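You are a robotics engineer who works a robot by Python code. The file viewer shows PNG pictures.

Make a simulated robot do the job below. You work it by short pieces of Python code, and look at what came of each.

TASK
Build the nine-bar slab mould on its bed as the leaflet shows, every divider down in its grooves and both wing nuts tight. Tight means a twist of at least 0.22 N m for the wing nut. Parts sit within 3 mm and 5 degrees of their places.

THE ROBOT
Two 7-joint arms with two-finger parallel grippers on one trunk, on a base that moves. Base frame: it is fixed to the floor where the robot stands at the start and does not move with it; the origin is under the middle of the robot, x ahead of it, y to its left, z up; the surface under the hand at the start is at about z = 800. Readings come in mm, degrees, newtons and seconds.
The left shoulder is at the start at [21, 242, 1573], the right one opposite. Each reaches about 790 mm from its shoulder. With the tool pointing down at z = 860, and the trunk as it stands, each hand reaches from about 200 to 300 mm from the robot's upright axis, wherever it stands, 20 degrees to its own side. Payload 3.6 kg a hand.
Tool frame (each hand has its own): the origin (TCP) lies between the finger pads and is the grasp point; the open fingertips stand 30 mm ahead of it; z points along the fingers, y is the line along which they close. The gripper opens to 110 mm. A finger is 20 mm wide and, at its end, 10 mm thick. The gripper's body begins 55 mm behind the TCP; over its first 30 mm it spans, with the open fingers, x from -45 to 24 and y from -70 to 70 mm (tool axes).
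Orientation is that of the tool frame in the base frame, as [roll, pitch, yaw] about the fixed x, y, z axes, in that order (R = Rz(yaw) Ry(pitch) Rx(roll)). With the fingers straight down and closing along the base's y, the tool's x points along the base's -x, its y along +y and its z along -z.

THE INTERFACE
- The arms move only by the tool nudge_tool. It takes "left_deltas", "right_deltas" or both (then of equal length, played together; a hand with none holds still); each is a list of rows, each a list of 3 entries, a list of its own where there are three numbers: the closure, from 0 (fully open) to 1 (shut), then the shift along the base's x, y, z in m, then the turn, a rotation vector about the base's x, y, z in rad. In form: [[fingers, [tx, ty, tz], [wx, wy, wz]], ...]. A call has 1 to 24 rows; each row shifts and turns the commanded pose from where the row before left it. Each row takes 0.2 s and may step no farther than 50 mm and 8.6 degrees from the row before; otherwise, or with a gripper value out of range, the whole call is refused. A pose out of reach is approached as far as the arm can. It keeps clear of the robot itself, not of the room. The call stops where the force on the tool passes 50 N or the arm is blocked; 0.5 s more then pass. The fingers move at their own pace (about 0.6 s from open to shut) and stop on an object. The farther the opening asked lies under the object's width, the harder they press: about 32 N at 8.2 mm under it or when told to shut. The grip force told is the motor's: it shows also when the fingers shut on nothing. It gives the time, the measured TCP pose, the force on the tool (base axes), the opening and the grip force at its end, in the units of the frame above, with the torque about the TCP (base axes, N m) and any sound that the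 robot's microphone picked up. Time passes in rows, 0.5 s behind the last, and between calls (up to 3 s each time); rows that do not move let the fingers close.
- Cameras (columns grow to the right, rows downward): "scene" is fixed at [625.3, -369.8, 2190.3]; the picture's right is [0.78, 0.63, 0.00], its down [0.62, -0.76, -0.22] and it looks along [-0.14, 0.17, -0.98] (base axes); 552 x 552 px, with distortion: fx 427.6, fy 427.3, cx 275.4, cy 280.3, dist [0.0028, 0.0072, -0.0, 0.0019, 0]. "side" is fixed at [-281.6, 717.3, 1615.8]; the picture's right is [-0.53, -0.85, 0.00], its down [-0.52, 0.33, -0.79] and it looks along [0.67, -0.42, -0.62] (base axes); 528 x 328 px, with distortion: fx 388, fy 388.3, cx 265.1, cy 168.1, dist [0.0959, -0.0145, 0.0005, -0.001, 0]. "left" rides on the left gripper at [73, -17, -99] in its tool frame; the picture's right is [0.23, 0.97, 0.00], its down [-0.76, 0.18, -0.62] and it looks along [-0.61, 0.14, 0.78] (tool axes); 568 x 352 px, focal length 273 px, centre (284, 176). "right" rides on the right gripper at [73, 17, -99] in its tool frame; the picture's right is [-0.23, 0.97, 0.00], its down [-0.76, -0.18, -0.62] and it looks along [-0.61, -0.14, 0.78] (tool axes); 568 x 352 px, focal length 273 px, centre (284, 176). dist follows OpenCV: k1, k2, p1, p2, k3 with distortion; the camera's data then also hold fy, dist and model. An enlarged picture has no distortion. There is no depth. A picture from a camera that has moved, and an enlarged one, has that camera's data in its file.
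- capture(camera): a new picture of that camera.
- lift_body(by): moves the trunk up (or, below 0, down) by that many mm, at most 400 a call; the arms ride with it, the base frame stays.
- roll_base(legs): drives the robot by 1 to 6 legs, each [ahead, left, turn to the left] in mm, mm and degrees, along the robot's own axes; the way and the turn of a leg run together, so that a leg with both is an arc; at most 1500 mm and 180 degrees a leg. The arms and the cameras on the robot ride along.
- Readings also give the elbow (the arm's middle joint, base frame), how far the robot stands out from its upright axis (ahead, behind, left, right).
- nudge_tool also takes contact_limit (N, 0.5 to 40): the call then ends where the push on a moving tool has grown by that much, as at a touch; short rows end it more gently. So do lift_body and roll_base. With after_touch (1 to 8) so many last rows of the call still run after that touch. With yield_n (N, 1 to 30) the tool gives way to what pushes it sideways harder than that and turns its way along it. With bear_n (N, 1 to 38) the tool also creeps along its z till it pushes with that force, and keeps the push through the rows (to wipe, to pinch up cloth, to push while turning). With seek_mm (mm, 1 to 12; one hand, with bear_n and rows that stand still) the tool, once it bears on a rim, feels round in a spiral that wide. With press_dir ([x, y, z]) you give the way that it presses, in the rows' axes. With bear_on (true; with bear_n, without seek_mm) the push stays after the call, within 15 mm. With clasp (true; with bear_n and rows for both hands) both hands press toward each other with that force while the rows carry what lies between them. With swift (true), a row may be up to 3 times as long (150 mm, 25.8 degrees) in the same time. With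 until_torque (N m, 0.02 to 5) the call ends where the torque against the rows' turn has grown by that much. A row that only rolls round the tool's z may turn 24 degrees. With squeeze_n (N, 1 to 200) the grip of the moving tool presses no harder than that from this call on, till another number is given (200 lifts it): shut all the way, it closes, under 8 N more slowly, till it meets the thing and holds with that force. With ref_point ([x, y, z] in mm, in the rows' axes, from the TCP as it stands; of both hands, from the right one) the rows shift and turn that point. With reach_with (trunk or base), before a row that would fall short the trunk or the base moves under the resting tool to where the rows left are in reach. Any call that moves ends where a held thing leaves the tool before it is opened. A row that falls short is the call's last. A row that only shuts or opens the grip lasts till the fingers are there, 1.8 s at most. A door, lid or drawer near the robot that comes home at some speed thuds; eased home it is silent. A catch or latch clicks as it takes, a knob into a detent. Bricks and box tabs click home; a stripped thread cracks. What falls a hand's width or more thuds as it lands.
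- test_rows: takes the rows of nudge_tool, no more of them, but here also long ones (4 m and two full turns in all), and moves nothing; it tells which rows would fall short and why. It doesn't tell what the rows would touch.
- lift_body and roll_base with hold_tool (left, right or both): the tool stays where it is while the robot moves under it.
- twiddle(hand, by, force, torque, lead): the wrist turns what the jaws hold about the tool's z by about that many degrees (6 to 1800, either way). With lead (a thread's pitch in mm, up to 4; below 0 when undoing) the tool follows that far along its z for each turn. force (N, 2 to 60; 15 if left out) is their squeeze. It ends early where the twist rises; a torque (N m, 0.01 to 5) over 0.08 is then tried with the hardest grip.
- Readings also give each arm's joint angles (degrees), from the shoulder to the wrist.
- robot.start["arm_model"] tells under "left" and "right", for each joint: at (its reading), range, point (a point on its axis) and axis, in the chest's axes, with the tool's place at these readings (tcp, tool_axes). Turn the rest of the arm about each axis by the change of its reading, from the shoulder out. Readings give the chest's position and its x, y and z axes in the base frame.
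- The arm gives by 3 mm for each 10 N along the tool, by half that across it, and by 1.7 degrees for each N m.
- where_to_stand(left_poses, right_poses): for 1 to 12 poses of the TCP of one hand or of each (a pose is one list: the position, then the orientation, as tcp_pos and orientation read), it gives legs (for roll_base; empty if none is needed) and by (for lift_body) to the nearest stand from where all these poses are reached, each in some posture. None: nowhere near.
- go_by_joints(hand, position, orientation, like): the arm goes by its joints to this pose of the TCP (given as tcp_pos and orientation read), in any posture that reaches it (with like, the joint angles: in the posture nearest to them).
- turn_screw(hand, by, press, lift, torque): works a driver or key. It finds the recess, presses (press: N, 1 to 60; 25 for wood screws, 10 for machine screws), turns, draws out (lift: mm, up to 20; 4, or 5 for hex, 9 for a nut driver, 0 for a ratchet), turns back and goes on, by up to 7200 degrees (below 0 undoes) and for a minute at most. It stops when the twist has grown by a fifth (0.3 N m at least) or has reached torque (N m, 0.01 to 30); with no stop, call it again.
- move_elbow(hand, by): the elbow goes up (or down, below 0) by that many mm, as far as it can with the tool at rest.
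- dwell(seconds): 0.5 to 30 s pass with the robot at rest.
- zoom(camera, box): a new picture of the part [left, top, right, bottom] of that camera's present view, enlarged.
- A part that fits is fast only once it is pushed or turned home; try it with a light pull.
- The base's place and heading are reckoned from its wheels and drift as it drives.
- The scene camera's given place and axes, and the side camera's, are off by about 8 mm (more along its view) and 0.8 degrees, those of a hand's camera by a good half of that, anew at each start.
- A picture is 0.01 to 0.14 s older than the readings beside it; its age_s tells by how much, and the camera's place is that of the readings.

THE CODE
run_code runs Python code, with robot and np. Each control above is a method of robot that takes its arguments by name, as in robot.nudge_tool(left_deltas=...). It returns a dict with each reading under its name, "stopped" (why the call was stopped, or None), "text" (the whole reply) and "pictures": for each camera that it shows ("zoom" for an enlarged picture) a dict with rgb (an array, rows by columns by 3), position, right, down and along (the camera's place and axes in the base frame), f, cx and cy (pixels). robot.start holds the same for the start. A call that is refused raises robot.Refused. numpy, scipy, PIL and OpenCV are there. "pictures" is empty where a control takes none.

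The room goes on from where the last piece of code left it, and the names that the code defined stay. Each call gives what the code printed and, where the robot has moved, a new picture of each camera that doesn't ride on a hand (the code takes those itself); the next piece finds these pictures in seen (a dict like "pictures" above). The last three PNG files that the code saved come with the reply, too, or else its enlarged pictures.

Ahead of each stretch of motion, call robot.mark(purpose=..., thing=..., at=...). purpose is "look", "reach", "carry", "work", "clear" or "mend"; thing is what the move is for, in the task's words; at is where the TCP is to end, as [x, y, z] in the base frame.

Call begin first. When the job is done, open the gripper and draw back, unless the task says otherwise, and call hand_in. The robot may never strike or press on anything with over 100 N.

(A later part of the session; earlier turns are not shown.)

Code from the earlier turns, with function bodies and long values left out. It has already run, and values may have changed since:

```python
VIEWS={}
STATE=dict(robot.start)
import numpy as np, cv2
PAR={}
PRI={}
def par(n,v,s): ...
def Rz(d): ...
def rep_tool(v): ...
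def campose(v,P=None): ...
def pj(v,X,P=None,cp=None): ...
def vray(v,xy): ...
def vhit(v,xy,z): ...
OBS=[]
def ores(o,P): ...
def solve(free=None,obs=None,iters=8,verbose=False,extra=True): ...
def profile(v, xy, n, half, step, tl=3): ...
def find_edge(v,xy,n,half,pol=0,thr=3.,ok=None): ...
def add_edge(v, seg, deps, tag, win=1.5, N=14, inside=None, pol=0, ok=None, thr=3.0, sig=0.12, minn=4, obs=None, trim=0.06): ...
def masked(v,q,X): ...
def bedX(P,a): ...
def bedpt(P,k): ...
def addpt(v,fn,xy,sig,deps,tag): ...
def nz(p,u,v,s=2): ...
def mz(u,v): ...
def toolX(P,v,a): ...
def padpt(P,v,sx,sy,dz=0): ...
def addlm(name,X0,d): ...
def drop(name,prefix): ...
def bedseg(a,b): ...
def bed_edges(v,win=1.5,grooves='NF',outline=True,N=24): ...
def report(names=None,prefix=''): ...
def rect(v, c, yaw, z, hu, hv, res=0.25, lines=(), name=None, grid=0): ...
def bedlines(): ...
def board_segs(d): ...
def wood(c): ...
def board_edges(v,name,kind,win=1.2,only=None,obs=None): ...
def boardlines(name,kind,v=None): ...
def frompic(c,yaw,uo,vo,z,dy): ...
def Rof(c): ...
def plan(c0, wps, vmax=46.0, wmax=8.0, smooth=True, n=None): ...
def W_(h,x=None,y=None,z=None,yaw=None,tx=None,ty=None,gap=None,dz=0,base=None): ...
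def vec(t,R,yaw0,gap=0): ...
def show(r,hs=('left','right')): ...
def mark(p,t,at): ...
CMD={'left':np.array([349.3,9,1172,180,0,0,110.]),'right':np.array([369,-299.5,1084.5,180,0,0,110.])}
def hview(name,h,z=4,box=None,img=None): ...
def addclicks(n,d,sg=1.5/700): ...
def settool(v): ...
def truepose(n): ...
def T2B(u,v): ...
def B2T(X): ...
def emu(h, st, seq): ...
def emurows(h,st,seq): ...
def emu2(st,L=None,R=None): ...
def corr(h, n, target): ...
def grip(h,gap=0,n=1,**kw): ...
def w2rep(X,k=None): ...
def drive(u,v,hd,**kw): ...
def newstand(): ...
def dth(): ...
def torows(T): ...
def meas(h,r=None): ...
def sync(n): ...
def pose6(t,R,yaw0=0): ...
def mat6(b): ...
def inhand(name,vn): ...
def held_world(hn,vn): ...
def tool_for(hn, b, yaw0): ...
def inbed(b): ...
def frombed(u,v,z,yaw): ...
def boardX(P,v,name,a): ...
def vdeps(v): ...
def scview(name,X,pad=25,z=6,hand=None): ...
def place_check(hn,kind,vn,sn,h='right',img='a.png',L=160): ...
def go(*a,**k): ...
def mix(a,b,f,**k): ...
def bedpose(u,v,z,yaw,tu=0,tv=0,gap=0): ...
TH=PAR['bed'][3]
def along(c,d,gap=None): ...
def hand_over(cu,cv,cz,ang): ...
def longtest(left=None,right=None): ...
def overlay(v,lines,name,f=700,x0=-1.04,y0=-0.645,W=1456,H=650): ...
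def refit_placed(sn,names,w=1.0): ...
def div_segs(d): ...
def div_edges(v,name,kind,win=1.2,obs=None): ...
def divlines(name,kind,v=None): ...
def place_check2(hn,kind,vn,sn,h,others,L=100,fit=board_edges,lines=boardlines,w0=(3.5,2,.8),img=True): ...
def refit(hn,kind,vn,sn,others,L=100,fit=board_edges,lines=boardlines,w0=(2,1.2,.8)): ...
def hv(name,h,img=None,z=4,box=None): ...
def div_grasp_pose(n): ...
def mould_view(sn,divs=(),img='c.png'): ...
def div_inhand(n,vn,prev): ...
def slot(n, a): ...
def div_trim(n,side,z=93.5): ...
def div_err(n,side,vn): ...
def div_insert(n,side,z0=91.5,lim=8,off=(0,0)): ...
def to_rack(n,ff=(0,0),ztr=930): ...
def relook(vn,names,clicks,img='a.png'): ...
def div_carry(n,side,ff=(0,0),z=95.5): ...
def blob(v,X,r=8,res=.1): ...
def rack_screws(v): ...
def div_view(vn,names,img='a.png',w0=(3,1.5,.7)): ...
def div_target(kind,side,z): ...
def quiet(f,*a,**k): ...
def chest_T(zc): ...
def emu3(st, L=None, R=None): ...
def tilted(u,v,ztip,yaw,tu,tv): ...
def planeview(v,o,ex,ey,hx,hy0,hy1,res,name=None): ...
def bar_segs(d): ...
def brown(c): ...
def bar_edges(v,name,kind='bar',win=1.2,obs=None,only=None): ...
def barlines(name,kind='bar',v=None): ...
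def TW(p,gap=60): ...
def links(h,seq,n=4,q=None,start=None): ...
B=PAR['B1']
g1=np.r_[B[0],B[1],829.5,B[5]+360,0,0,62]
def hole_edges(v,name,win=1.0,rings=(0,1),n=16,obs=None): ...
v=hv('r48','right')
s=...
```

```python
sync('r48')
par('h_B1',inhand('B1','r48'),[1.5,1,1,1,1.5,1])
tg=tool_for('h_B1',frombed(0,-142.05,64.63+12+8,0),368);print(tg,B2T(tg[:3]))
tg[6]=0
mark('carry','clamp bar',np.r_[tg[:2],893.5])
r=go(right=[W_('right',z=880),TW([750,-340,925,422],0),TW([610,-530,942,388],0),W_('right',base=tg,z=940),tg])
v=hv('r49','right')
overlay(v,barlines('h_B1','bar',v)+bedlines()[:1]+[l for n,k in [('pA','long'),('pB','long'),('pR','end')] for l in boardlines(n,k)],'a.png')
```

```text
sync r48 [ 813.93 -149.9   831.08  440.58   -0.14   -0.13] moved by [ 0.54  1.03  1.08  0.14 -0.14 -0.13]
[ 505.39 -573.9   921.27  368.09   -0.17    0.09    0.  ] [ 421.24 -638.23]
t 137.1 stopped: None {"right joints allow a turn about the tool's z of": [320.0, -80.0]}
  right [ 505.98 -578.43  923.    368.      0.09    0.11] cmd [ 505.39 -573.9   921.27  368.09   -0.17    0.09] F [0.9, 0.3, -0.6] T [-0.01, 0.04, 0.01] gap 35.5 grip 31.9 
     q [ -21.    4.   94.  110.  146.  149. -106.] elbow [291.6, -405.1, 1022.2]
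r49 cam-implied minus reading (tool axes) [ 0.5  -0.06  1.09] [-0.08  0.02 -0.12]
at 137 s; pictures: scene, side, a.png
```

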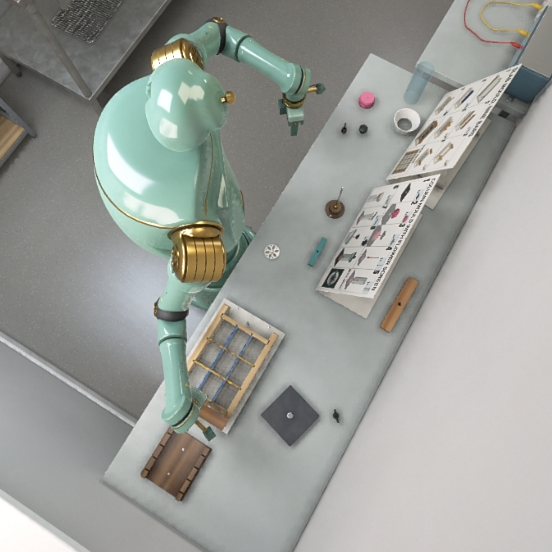

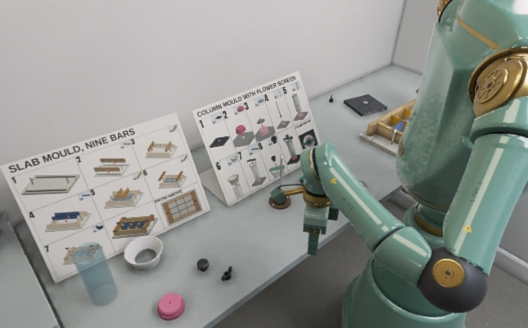

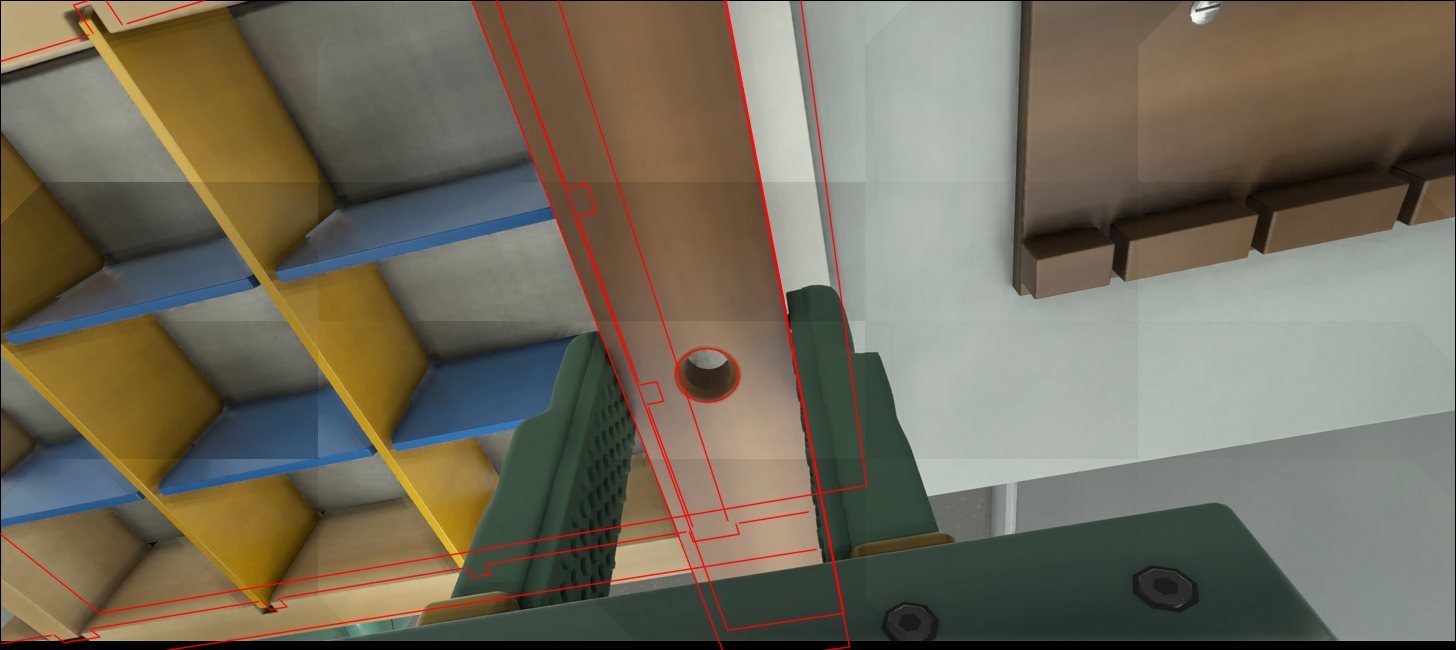

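```python
ALLP=[('pA','long'),('pB','long'),('pR','end'),('pL','end'),('q1','blue'),('q2','blue'),('q3','yel'),('q4','yel')]
def mould_fit(vn,ws=(4,2,1,.7),parts=ALLP,held=None,extra=()):
    v=VIEWS[vn]
    for w in ws:
        bed_edges(v,w,grooves='')
        for n,k in parts: (board_edges if k in('long','end') else div_edges)(v,n,k,min(w,2) if k in('blue','yel') else w)
        if held: bar_edges(v,held,'bar',min(w,1.2));hole_edges(v,held,min(w,.7))
        s=solve(free=['v_'+vn]+([held] if held else [])+list(extra),iters=4)
    return s
def mouldlines(): return bedlines()[:1]+[l for n,k in ALLP for l in (boardlines if k in('long','end') else divlines)(n,k)]
v=VIEWS['r49'];PRI['v_r49'][1][:3]=3
addpt(v,lambda P,v:P['rs1'][None] if B2T(P['rs1'])[0]>B2T(P['rs2'])[0] and False else P['rs1'][None],mz(1206,11),1e3,['rs1'],'none');drop('r49','none')
print([( (pj(v,PAR[k][None])[0]-[-1.04,-.645])*700).round() for k in('rs1','rs2')])
s=mould_fit('r49',ws=(4,3,2,1,.7),held='h_B1')
OO=[o for o in OBS if o['view'] is v and o['n'] is not None and ':h' not in o['tag']]
print(' '.join('%s %.2f(%d)'%(o['tag'],(ores(o,PAR)*o['sig']*o['D']).mean(),len(o['xy'])) for o in OO))
print(PAR['v_r49'],s['v_r49'],PAR['h_B1'],s['h_B1']);hw=held_world('h_B1','r49');print('in bed',inbed(hw))
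overlay(v,barlines('h_B1','bar',v)+mouldlines(),'a.png')
vs=scview('sc33',[hw[:3]+Rz(hw[5])@[s_*105,t*25,0] for s_ in(1,-1) for t in(1,-1)],hand='r49')
rect(vs,hw,hw[5]+90,hw[2],30,115,.2,barlines('h_B1','bar',vs),'b.png',10);
```

```text
[array([1223.,   -2.]), array([1572.,  -87.])]
bed_cNRcFR -0.05(9) pA:nb0 0.33(5) pA:nf2 -0.11(5) pA:na2 -0.12(5) pA:nb2 -0.08(5) pB:na2 -0.16(5) pB:nb2 0.06(5) q1:p1 0.19(7) q1:m1 -0.04(12) q1:eb1 0.05(4) q1:p2 0.11(9) q1:m2 0.12(11) q1:ea2 0.03(4) q2:m0 -0.05(8) q2:eb0 0.06(4) q2:m1 0.03(12) q2:ea1 -0.03(4) q2:eb1 0.11(4) q2:p2 -0.03(6) q2:m2 0.08(6) q2:ea2 0.02(4) q3:p0 -0.04(12) q3:m0 -0.09(10) q3:ea0 -0.09(4) q3:p1 -0.04(11) q3:m1 -0.05(11) q4:p0 -0.02(10) q4:m0 -0.01(11) q4:p1 -0.00(12) q4:m1 -0.01(12) q4:p2 0.02(12) q4:m2 0.02(12) q4:eb2 -0.22(4) h_B1:s1t 0.01(9) h_B1:s3b 0.01(8)
[ 1.56  0.28 -1.03 -0.   -0.09  0.07] [0.08 0.06 0.09 0.03 0.03 0.02] [ -0.69   0.26 -21.32   0.18   0.46   0.14] [0.23 0.08 0.36 0.64 0.52 0.18]
in bed [   2.21 -146.61   85.15    0.23    0.46    0.34]
at 137 s; pictures: a.png, b.png
```

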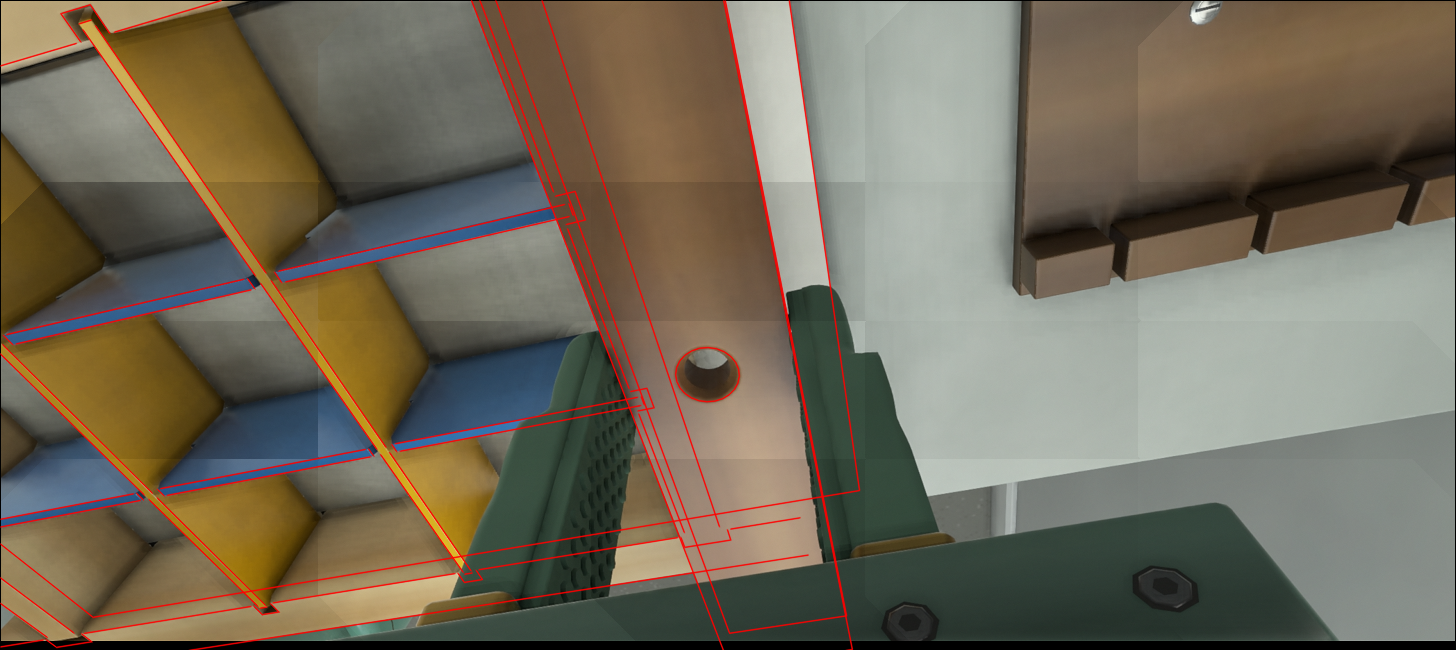

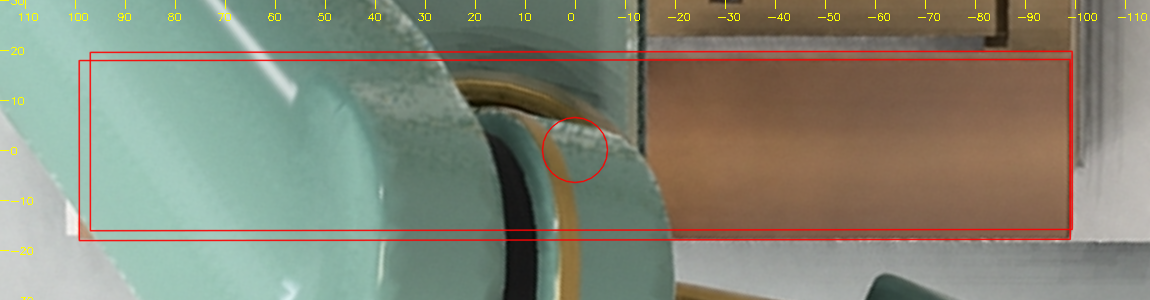

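```python
sync('r49')
a1=tool_for('h_B1',frombed(0,-142.05,64.63+12+4,0),368);a2=tool_for('h_B1',frombed(0,-142.05,57-2.5,0),368)
print(a1,a2)
r=go(right=[a1,a2],vmax=4,smooth=False,contact_limit=9)
v=hv('r50','right');s=mould_fit('r50',ws=(2.5,1.5,.7),held='h_B1')
hw=held_world('h_B1','r50');print(PAR['h_B1'],'in bed',inbed(hw))
overlay(v,barlines('h_B1','bar',v)+mouldlines(),'a.png')
```

```text
sync r49 [ 507.78 -578.08  921.43  368.14    0.04    0.01] moved by [ 2.39 -4.18  0.16  0.05  0.21 -0.08]
[ 504.79 -573.81  916.92  367.8    -0.12   -0.48    0.  ] [ 504.79 -573.81  890.79  367.8    -0.12   -0.48    0.  ]
t 139.3 stopped: None {"right joints allow a turn about the tool's z of": [320.0, -80.0]}
  right [ 502.38 -575.13  895.2   367.4    -0.37   -0.25] cmd [ 504.79 -573.81  890.79  367.8    -0.12   -0.48] F [0.7, -0.9, 3.2] T [0.02, 0.26, 0.04] gap 35.5 grip 31.8 
     q [ -16.    2.   96.  107.  145.  142. -105.] elbow [301.8, -377.0, 1012.8]
r50 cam-implied minus reading (tool axes) [0.1  0.93 0.4 ] [-0.09 -0.08 -0.12]
[ -0.84   0.29 -21.52  -0.18   0.55   0.23] in bed [  -0.75 -142.89   56.76   -0.53    0.36   -0.09]
at 139 s; pictures: scene, side, a.png
```

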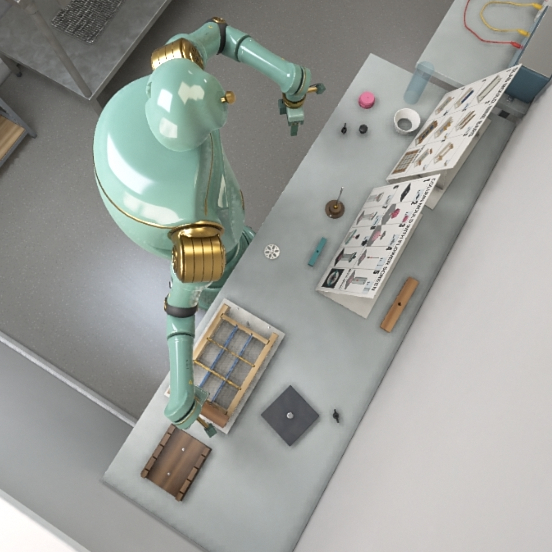

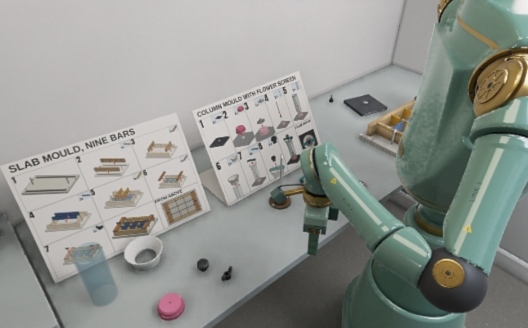

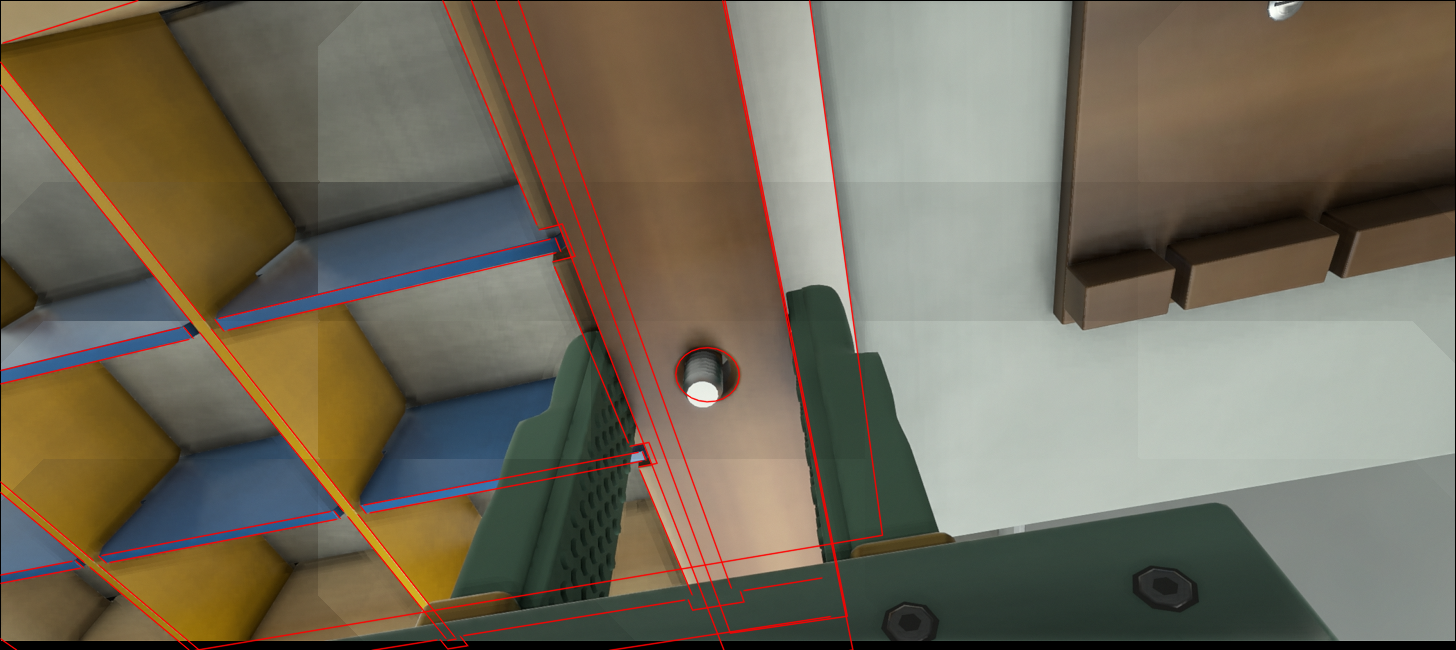

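```python
for n,pts in {'r47':[(1109,2),(1213,498)],'r48':[(1113,2),(1212,498)]}.items():
    print(n,[B2T(vhit(VIEWS[n],mz(*p),797.5)).round(1) for p in pts])
sync('r50')
par('pB1',held_world('h_B1','r50'),[1,1,1e-6,1e-6,1e-6,1])
vs=scview('sc34',[np.r_[T2B(u,vv)[:2],z] for u in(520,890) for vv in(-200,80) for z in(797,1062)],pad=5,z=4)
rect(vs,T2B(790,-70),TH,797.5,110,160,.25,barlines('B2'),'a.png',20)
N2=PAR['nut2']
vn=scview('sc35',[N2+[a,b_,0] for a in(-40,40) for b_ in(-40,40)],pad=5,z=8)
rect(vn,N2,TH,816,35,40,.1,(),'b.png',10)
rect(vn,N2,TH,797.5,35,40,.1,(),'c.png',10);print(B2T(N2),N2)
```

```text
r47 [array([ 874.5, -239.8]), array([ 874.7, -373.1])]
r48 [array([ 874.3, -240.5]), array([ 874.4, -367.2])]
sync r50 [ 504.4  -574.68  893.24  367.62   -0.32   -0.23] moved by [-0.38 -0.87  2.45 -0.18 -0.21  0.24]
[346.24 429.65] [283.55 473.37 810.75]
at 139 s; pictures: a.png, b.png, c.png
```

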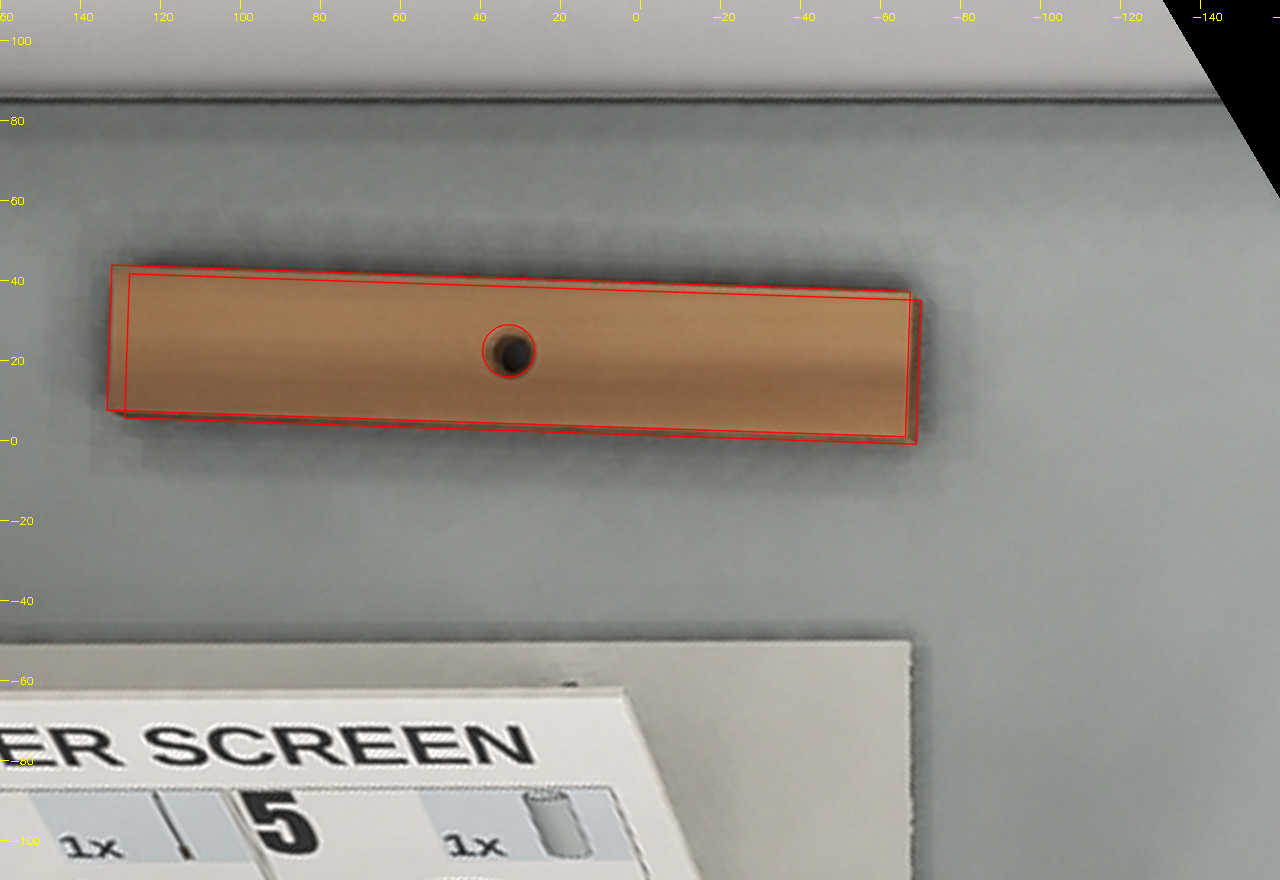

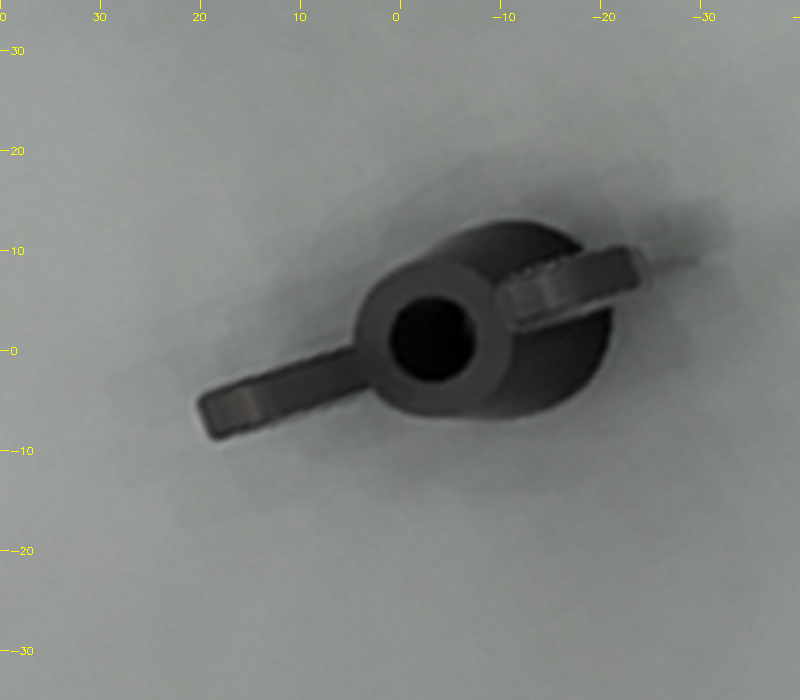

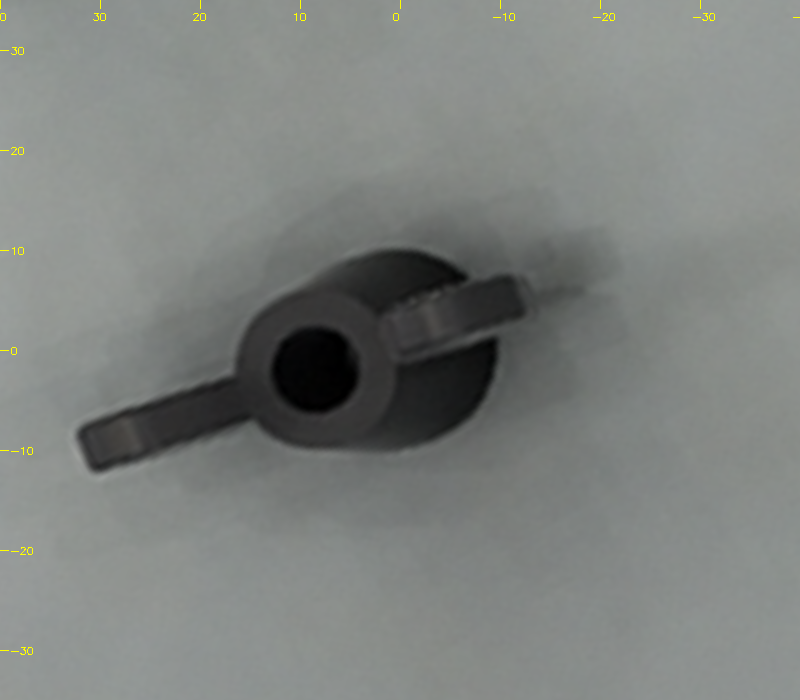

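```python
def barpose(cu,cv,ztop,ax,off,tilt,depth=6.5,flip=True,du=0):
    # table-frame tool pose gripping a bar (centre cu,cv; +axis 'ax' points from the grip to the hole) 'off' mm from its hole
    e=np.array([np.cos(np.radians(ax)),np.sin(np.radians(ax)),0]);n=np.array([e[1],-e[0],0])
    tip=np.array([cu,cv,ztop-depth])-off*e+du*n
    return tilted(tip[0],tip[1],tip[2],ax+180 if flip else ax+360,tilt*n[0],tilt*n[1])
for tilt in(25,20):
    g=barpose(810.25,-40.7,809.4,88.09,62,tilt);u_=np.array(g)+[-6,-40,60,0,0,0]
    back=np.array(g)+[-25,-215,95,0,0,0]
    mid=barpose(600,-335,925,135,62,tilt)
    hov=barpose(420.4,-354,815+64.6+12+8,180,62,tilt);fin=barpose(420.4,-354,872,180,62,tilt)
    seq=[[421,-638,935,360],[640,-420,925,310,10,0],u_,g,u_,back,mid,hov,fin,np.array(fin)+[15,0,45,0,0,0],[700,-440,900,330],[800.5,-456,865,316],[800.5,-456,831,316],[790,-460,900,325],[600,-580,945,380],[420.4,-638,920,420],[420.4,-638,906,420],[420.4,-638,906,330],[420.4,-638,906,240],[420.4,-638,906,150],[420.4,-638,906,100]]
    print(tilt,np.round(g,1),np.round(fin,1));longtest(right=[TW(p) for p in seq[:12]]);longtest(right=[TW(p) for p in seq])
    if tilt==25: links('right',[TW(p) for p in seq])
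```

```text
25 [ 807.8 -115.3  830.1  268.1   25.    -0.8] [ 495.1 -354.   892.7  360.     0.    25. ]
every row is in reach
right hand would fall short: row 16, 17, 18 (row 16: joint 1, 7 at its end (1 is at the shoulder); short by 73.0 mm and 15.0 degrees; another posture of the arm reaches the last pose; with reach_with the robot looks for a place from which the rows are in reach)
[ 421. -638.  935.] q [ -23.    4.   93.  112.  146.  152. -105.] e 0 elbow [ 226. -447. 1029.] wrist [ 421. -638. 1125.]
[ 640. -420.  925.] q [  1.  16.  54. 106. 130. 163. -28.] e 0 elbow [ 375. -400. 1009.] wrist [ 640. -453. 1112.]
[ 802. -155.  890.] q [ 51.   2.  63.  56. 129. 110.  45.] e 0 elbow [ 515. -199. 1104.] wrist [ 799. -236. 1062.]
[ 808. -115.  830.] q [ 56.   9.  68.  27. 135.  82.  60.] e 0 elbow [ 545. -225. 1125.] wrist [ 805. -196. 1002.]
[ 802. -155.  890.] q [ 51.   2.  63.  56. 129. 110.  45.] e 0 elbow [ 515. -199. 1104.] wrist [ 799. -236. 1062.]
[ 783. -330.  925.] q [ 38.  17.  60.  70. 128. 140.  19.] e 0 elbow [ 514. -299. 1071.] wrist [ 780. -411. 1097.]
[ 653. -388.  946.] q [ -3.  36.  36.  91. 163. 163. -10.] e 7 elbow [ 426. -475. 1060.] wrist [ 709. -444. 1114.]
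[ 495. -354.  920.] q [-25.  33.  23. 121. 163. 163. -29.] e 4 elbow [ 338. -521. 1066.] wrist [ 574. -354. 1090.]
[ 495. -354.  893.] q [-24.  29.  22. 117. 162. 159. -30.] e 0 elbow [ 330. -507. 1054.] wrist [ 575. -354. 1065.]
[ 510. -354.  938.] q [-24.  34.  23. 121. 163. 163. -29.] e 18 elbow [ 347. -521. 1068.] wrist [ 581. -354. 1099.]
[ 700. -440.  900.] q [  2.  28.  41.  90. 153. 135. -19.] e 0 elbow [ 416. -437. 1035.] wrist [ 700. -440. 1090.]
[ 800. -456.  865.] q [ 29.  33.  43.  48. 149. 109.  -4.] e 0 elbow [ 521. -387. 1088.] wrist [ 800. -456. 1055.]
[ 800. -456.  831.] q [ 32.  34.  45.  37. 151.  97.  -1.] e 0 elbow [ 531. -382. 1096.] wrist [ 800. -456. 1021.]
[ 790. -460.  900.] q [ 23.  35.  39.  60. 152. 121. -15.] e 0 elbow [ 505. -409. 1080.] wrist [ 790. -460. 1090.]
[ 600. -580.  945.] q [-23.  28.  65. 101. 163. 141. -84.] e 0 elbow [ 328. -516. 1061.] wrist [ 600. -580. 1135.]
[ 420. -638.  920.] q [ -30.    3.   87.  110.  163.  138. -148.] e 0 elbow [ 201. -461. 1044.] wrist [ 420. -638. 1110.]
[ 420. -638.  906.] q [ -28.    3.   87.  109.  163.  135. -148.] e 0 elbow [ 206. -453. 1038.] wrist [ 420. -638. 1096.]
[ 420. -638.  906.] q [-10.   4. 101. 109. 130. 152. -90.] e 0 elbow [ 276. -405. 1003.] wrist [ 420. -638. 1096.]
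[ 420. -638.  906.] q [ 11.  11. 116. 109. 104. 152. -26.] e 0 elbow [ 379. -367. 1003.] wrist [ 420. -638. 1096.]
[ 420. -638.  906.] q [ 23.  17. 123. 109.  98. 141.  58.] e 0 elbow [ 440. -358. 1024.] wrist [ 420. -638. 1096.]
[ 420. -638.  906.] q [ 27.  20. 126. 109.  97. 137. 107.] e 0 elbow [ 460. -358. 1034.] wrist [ 420. -638. 1096.]
20 [ 807.8 -112.9  831.1  268.1   20.    -0.7] [ 492.7 -354.   893.7  360.     0.    20. ]
every row is in reach
every row is in reach
at 139 s; pictures: scene, side
```

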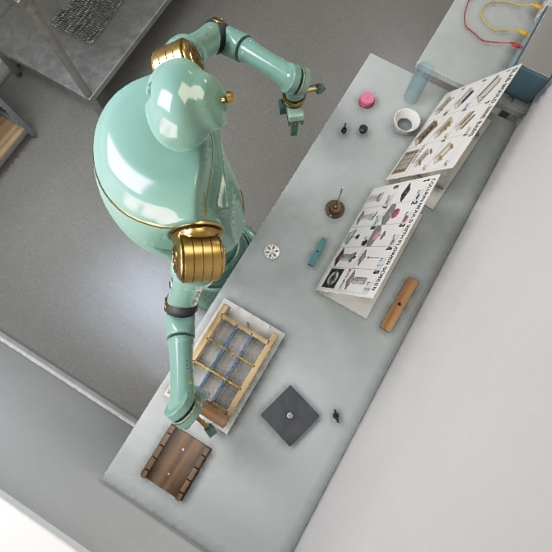

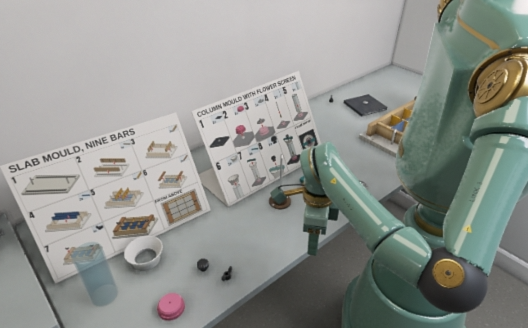

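```python
TILT,OFF=23,66
g2t=barpose(810.25,-40.7,809.4,88.09,OFF,TILT,5.5);g2=TW(g2t,58)
h2=along(g2,[0,0,-22]);h2[:2]+=Rz(TH)[:2,:2]@[-4,0]
h3=along(g2,[0,0,-50]);h3[:2]+=Rz(TH)[:2,:2]@[-12,-25]
print(np.round(g2t,1),B2T(h2[:3]),h2[2])
old=CMD['right'].copy();CMD['right'][6]=56
wps=[W_('right',z=932),TW([620,-460,925,315,6,0],58),TW([760,-265,895,273,20,0],58),h3,h2]
go(right=wps,test=True)
hov=barpose(420.4,-354,815+64.6+12+8,180,OFF,TILT,5.5);fin=barpose(420.4,-354,872,180,OFF,TILT,5.5)
back=np.array(g2t)+[-25,-215,90,0,0,0];mid=barpose(590,-340,915,135,OFF,TILT,5.5)
rest=[g2,h2,TW(back),TW(mid),TW(hov),TW(fin),TW(np.array(fin)+[15,0,35,0,0,0]),TW([700,-440,900,330]),TW([800.5,-456,831,316]),TW([790,-460,900,325]),TW([600,-580,945,370]),TW([420.4,-638,920,400]),TW([420.4,-638,906,400]),TW([420.4,-638,906,300])]
longtest(right=wps+rest);links('right',wps+[g2])
CMD['right'][:]=old
```

```text
[ 807.7 -118.4  831.5  268.1   23.    -0.8] [ 803.37 -126.97] 851.7662523795268
TEST 18 every row is in reach
every row is in reach
[ 420. -639.  932.] q [ -22.    4.   93.  112.  146.  151. -105.] e 0 elbow [ 228. -443. 1026.] wrist [ 420. -638. 1122.]
[ 620. -460.  925.] q [ -3.  16.  58. 108. 129. 163. -38.] e 0 elbow [ 358. -414. 1010.] wrist [ 620. -480. 1114.]
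[ 760. -265.  895.] q [ 40.   4.  62.  76. 121. 131.  20.] e 0 elbow [ 488. -233. 1064.] wrist [ 760. -330. 1074.]
[ 795. -163.  878.] q [ 51.   1.  65.  57. 126. 108.  44.] e 0 elbow [ 510. -195. 1102.] wrist [ 793. -237. 1052.]
[ 803. -127.  852.] q [ 54.   3.  67.  43. 129.  94.  54.] e 0 elbow [ 525. -200. 1116.] wrist [ 801. -201. 1027.]
[ 808. -118.  832.] q [ 56.   8.  69.  29. 132.  83.  60.] e 0 elbow [ 543. -219. 1126.] wrist [ 805. -193. 1006.]
at 139 s; pictures: scene, side
```

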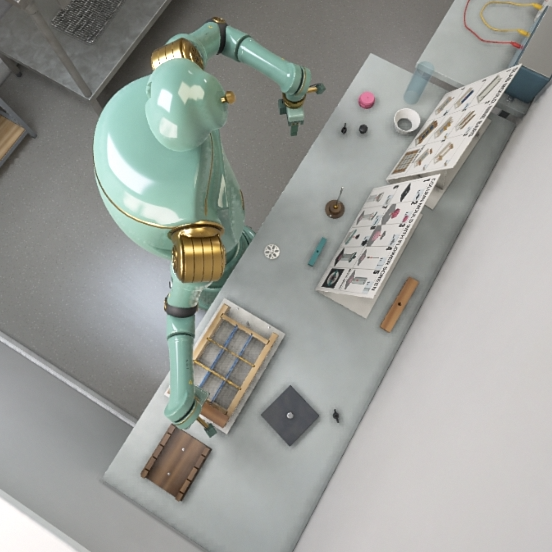

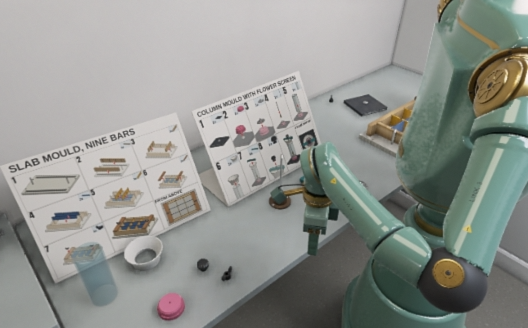

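```python
mark('clear','clamp bar',W_('right',z=932)[:3])
grip('right',56)
mark('reach','clamp bar',g2[:3])
r=go(right=[W_('right',z=932),TW([620,-460,925,315,6,0],58),TW([760,-265,895,273,20,0],58),h3])
e=np.array(r['right_elbow']);print('elbow',B2T(e),e[2])
v=hv('r51','right')
overlay(v,barlines('B2'),'a.png')
links('right',[h2,g2])
vs=scview('sc36',[np.r_[T2B(u,vv)[:2],z] for u in(500,880) for vv in(-300,-60) for z in(1000,1062)],pad=5,z=4)
rect(vs,T2B(690,-180),TH,1062,190,140,.45,(),'b.png',20);
```

```text
t 139.9 stopped: None {"right joints allow a turn about the tool's z of": [320.0, -80.0]}
  right [ 502.78 -574.93  893.1   367.4    -0.37   -0.25] cmd [ 504.4  -574.68  893.24  367.62   -0.32   -0.23] F [0.2, 0.7, -0.2] T [0.03, 0.02, -0.01] gap 56.9 grip 0.2 
     q [ -15.    2.   96.  107.  145.  141. -105.] elbow [302.6, -379.7, 1009.8]
t 144.4 stopped: None {"right joints allow a turn about the tool's z of": [130.0, -230.0]}
  right [807.44 -50.71 877.3  275.96  22.8    2.19] cmd [809.89 -51.48 877.54 276.03  22.87   2.42] F [-0.9, -0.5, 0.0] T [0.01, -0.07, 0.0] gap 57.4 grip 0.1 
     q [ 51.   0.  67.  59. 125. 108.  42.] elbow [527.0, -120.9, 1100.5]
elbow [ 505.24 -192.56] 1100.5
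r51 cam-implied minus reading (tool axes) [ 1.32 -0.8  -0.48] [-0.13 -0.11 -0.01]
[ 803. -127.  852.] q [ 55.   3.  69.  43. 128.  94.  53.] e 0 elbow [ 526. -198. 1116.] wrist [ 801. -201. 1027.]
[ 808. -118.  832.] q [ 56.   8.  70.  30. 130.  83.  60.] e 0 elbow [ 542. -217. 1125.] wrist [ 805. -193. 1006.]
at 144 s; pictures: scene, side, a.png, b.png
```

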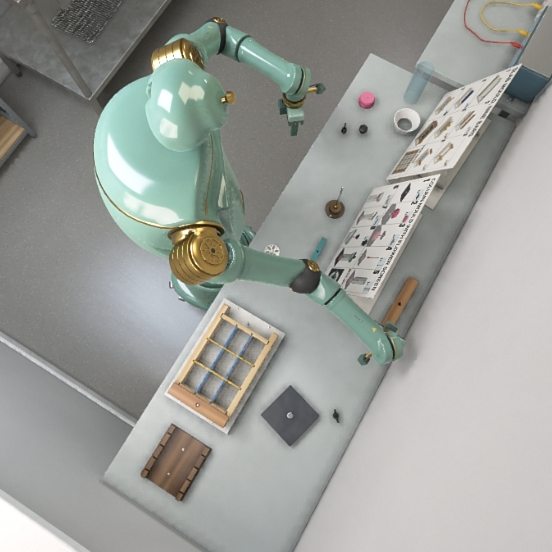

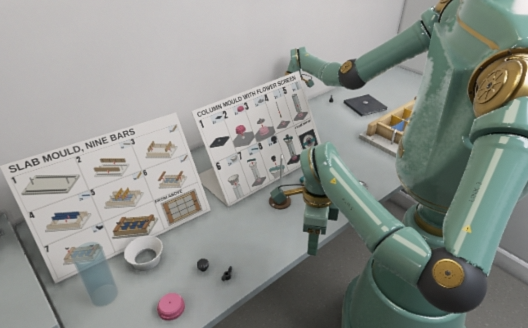

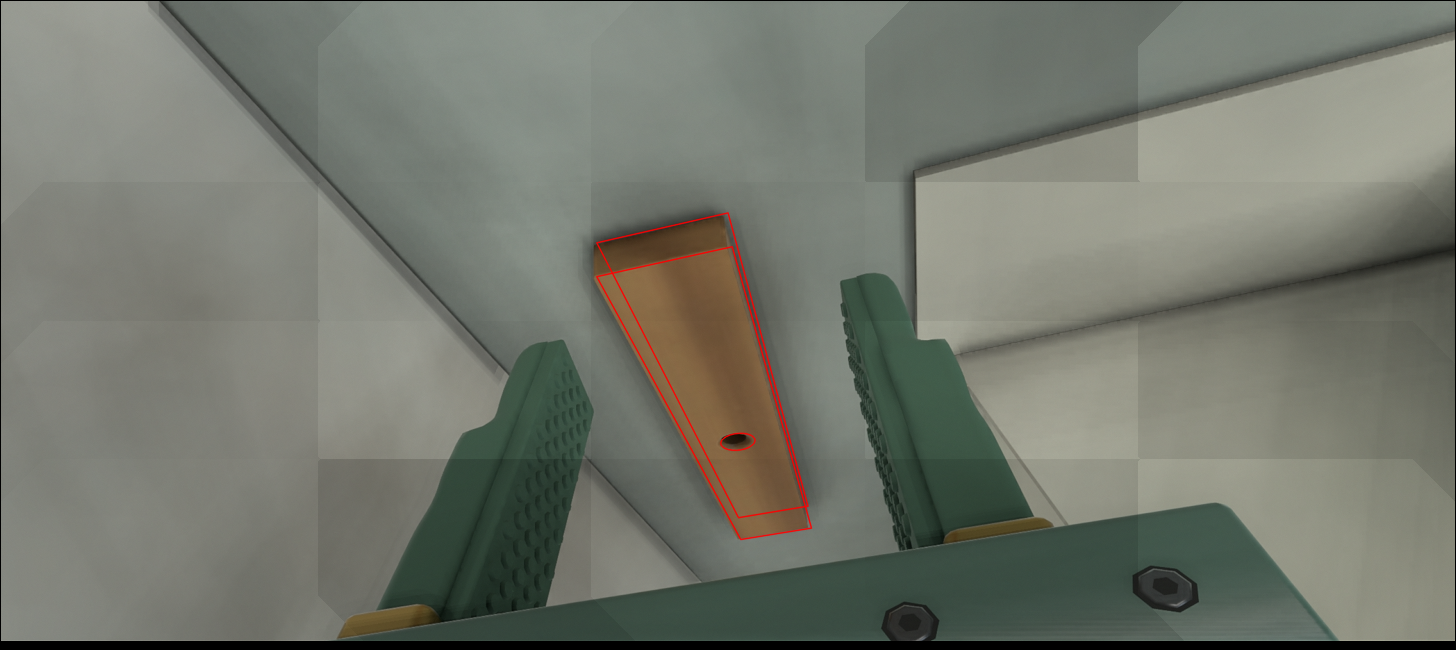

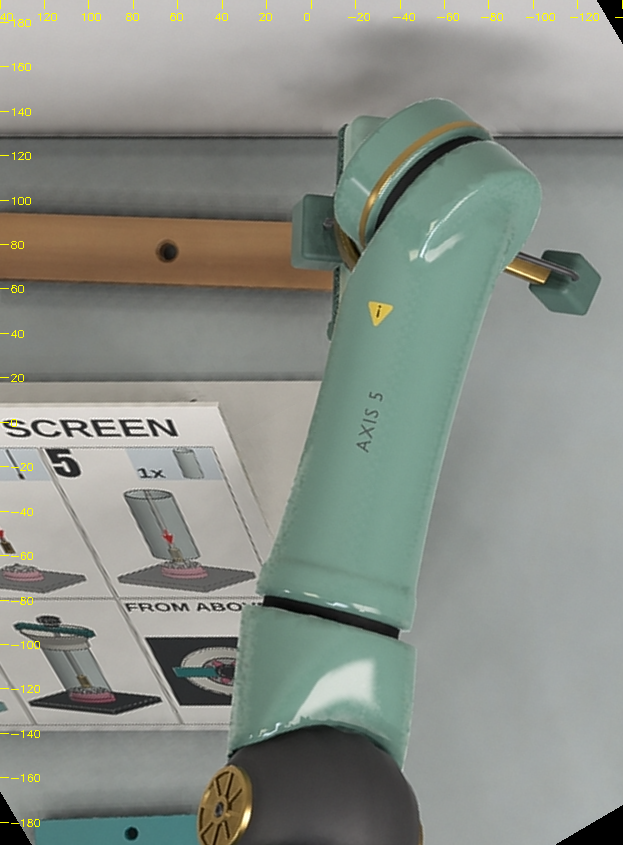

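```python
v=VIEWS['r51']
for w in(3,1.5,.8):
    print(bar_edges(v,'B2','bar',w),hole_edges(v,'B2',min(w,1)));s=solve(free=['v_r51'],iters=4)
print(PAR['v_r51'],s['v_r51']);sync('r51')
assert np.abs(PAR['v_r51'][:3]).max()<6
g2b=g2.copy();g2b[:2]+=Rz(TH)[:2,:2]@[-1.5,0];g2b[2]+=.5
r=go(right=[h2,g2b],vmax=12,smooth=True,contact_limit=10)
v=hv('r52','right')
for w in(3,1.5,.8):
    bar_edges(v,'B2','bar',w);hole_edges(v,'B2',min(w,1));s=solve(free=['v_r52'],iters=4)
tp=truepose('r52');print(PAR['v_r52'],s['v_r52'],tp,tp-g2[:6],inhand('B2','r52'))
overlay(v,barlines('B2'),'a.png')
```

```text
{'s0': 13, 's1': 6, 's2': 14, 's3': 14, 'e0': 6, 'e1': 8} [30, 25]
{'s0': 12, 's1': 4, 's2': 14, 's3': 14, 'e0': 4, 'e1': 8} [39, 42]
{'s0': 12, 's1': 8, 's2': 14, 's3': 14, 'e0': 8, 'e1': 8} [30, 35]
[ 0.06 -1.13 -0.48 -0.02  0.02  0.03] [0.13 0.24 0.26 0.05 0.07 0.04]
sync r51 [807.98 -52.49 876.78 276.    22.82   2.29] moved by [-1.91 -1.01 -0.76 -0.03 -0.05 -0.13]
t 147.6 stopped: None {"right joints allow a turn about the tool's z of": [110.0, -240.0]}
  right [814.24  -6.11 832.   275.78  23.09   2.24] cmd [814.78  -5.84 832.02 276.03  22.87   2.42] F [0.8, 0.4, 1.7] T [0.06, 0.06, -0.01] gap 57.8 grip 0.0 
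     q [ 56.   7.  70.  32. 130.  84.  59.] elbow [564.6, -138.2, 1119.7]
r52 cam-implied minus reading (tool axes) [-0.32 -0.83 -0.1 ] [-0.09  0.14 -0.17]
[ 1.01  0.16 -1.25 -0.1  -0.    0.15] [0.07 0.19 0.16 0.06 0.07 0.04] [815.65  -5.77 830.86 276.03  22.91   2.34] [-0.62 -0.14 -0.65 -0.01  0.04 -0.08] [-63.22   0.57 -50.19  -0.08 -23.03 180.  ]
at 148 s; pictures: scene, side, a.png
```

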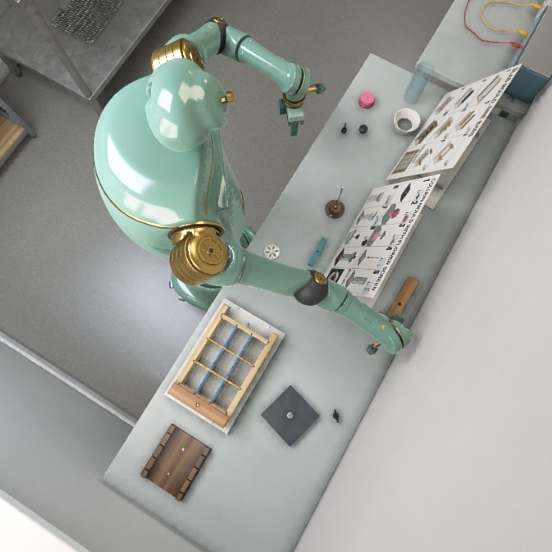

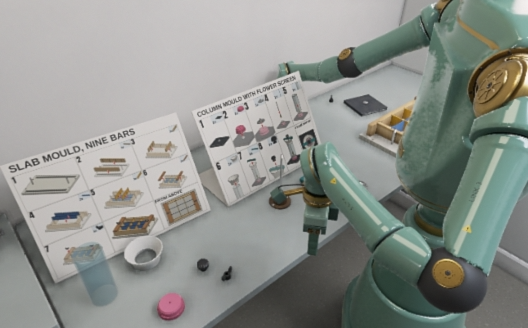

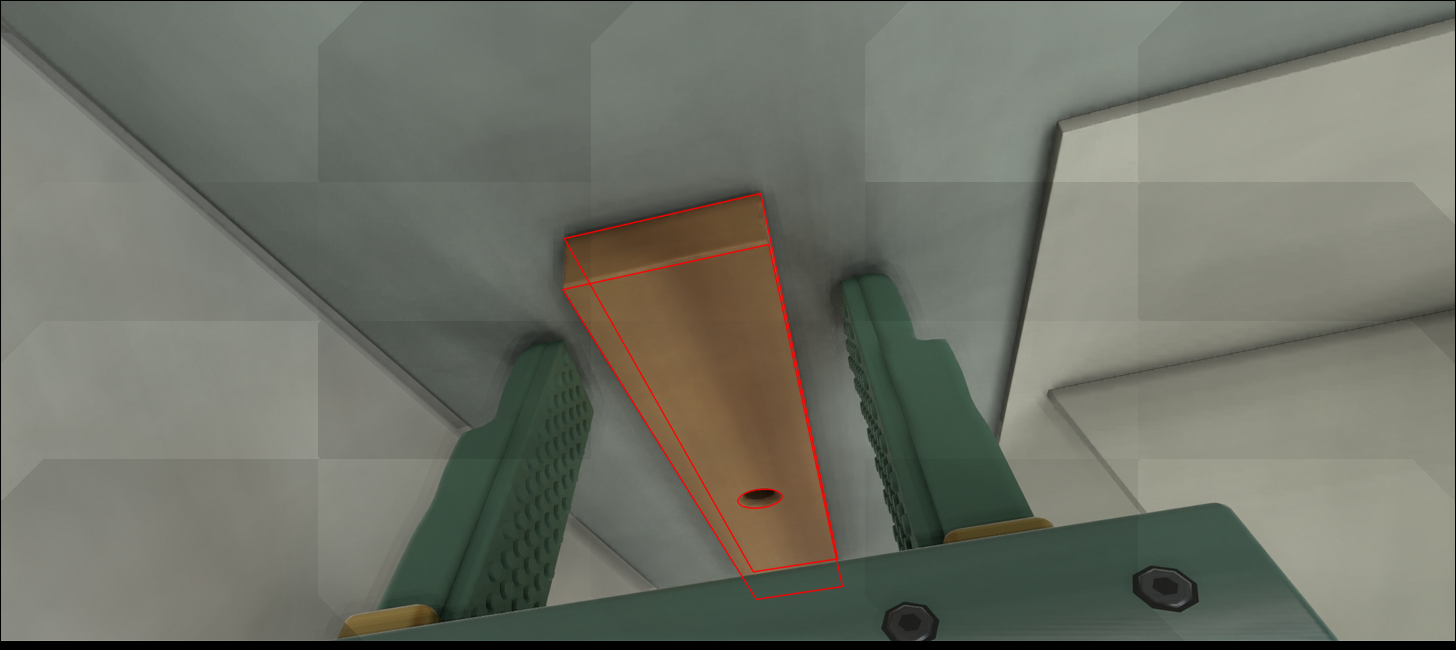

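```python
sync('r52')
grip('right',0)
v=hv('r53','right');PAR['v_r53'][:]=PRI['v_r53'][0][:]=PAR['v_r52']
par('h_B2',inhand('B2','r52'),[1.5,1,1,1,1.5,1])
for w in(2,1.2,.7):
    bar_edges(v,'h_B2','bar',w);hole_edges(v,'h_B2',min(w,.8));s=solve(free=['h_B2'],iters=4)
print(PAR['h_B2'],s['h_B2'])
assert 33<STATE['right_finger_gap']<37
tg=tool_for('h_B2',frombed(0,142.05,64.63+12+9,180),368);tg[6]=0;print(tg,B2T(tg[:3]))
l1=W_('right',dz=32);l1[:2]+=Rz(TH)[:2,:2]@[-6,-22]
back=TW(np.array(g2t)+[-30,-205,88,0,0,0],0);mid=TW(barpose(600,-335,906,135,OFF,TILT,5.5),0)
pre=tg.copy();pre[2]+=4;pre[:2]+=Rz(TH)[:2,:2]@[35,0]
mark('carry','clamp bar',np.r_[tg[:2],893.5])
r=go(right=[l1,back,mid,pre,tg],vmax=40)
v=hv('r54','right');PRI['v_r54'][1][:3]=3
for w in(3,1.2,.7):
    bar_edges(v,'h_B2','bar',w);hole_edges(v,'h_B2',min(w,.8));s=solve(free=['h_B2'],obs=[o for o in OBS if o['view'] is v],iters=4)
print(PAR['h_B2'])
overlay(v,barlines('h_B2','bar',v)+mouldlines(),'a.png')
```

```text
sync r52 [815.65  -5.77 830.86 276.03  22.91   2.34] moved by [ 0.86  0.07 -1.15 -0.01  0.04 -0.08]
t 148.7 stopped: None {"right joints allow a turn about the tool's z of": [110.0, -240.0]}
  right [813.74  -5.91 832.1  275.8   23.08   2.35] cmd [815.65  -5.77 830.86 276.03  22.91   2.34] F [-1.3, -0.2, 2.4] T [-0.01, -0.04, -0.01] gap 35.1 grip 32.8 
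     q [ 56.   7.  70.  32. 130.  84.  59.] elbow [562.1, -141.4, 1125.2]
r53 cam-implied minus reading (tool axes) [-0.22 -0.77 -0.06] [-0.03  0.12 -0.15]
[-64.19   0.5  -50.97  -0.03 -23.15 179.79] [0.48 0.11 0.52 0.49 0.26 0.09]
[ 543.32 -281.63  922.23  368.15   -3.25   22.92    0.  ] [ 499.19 -354.  ]
t 153.5 stopped: None {"right joints allow a turn about the tool's z of": [200.0, -140.0]}
  right [ 544.16 -283.13  921.3   368.12   -3.33   22.66] cmd [ 543.32 -281.63  922.23  368.15   -3.25   22.92] F [-1.0, -0.3, -0.9] T [0.01, -0.03, 0.01] gap 35.1 grip 32.4 
     q [-25.  33.  24. 123. 162. 163. -29.] elbow [407.9, -471.0, 1065.4]
r54 cam-implied minus reading (tool axes) [-1.47  0.34 -2.34] [-0.   -0.08 -0.03]
[-63.79   0.46 -51.06   0.35 -22.68 180.13]
at 154 s; pictures: scene, side, a.png
```

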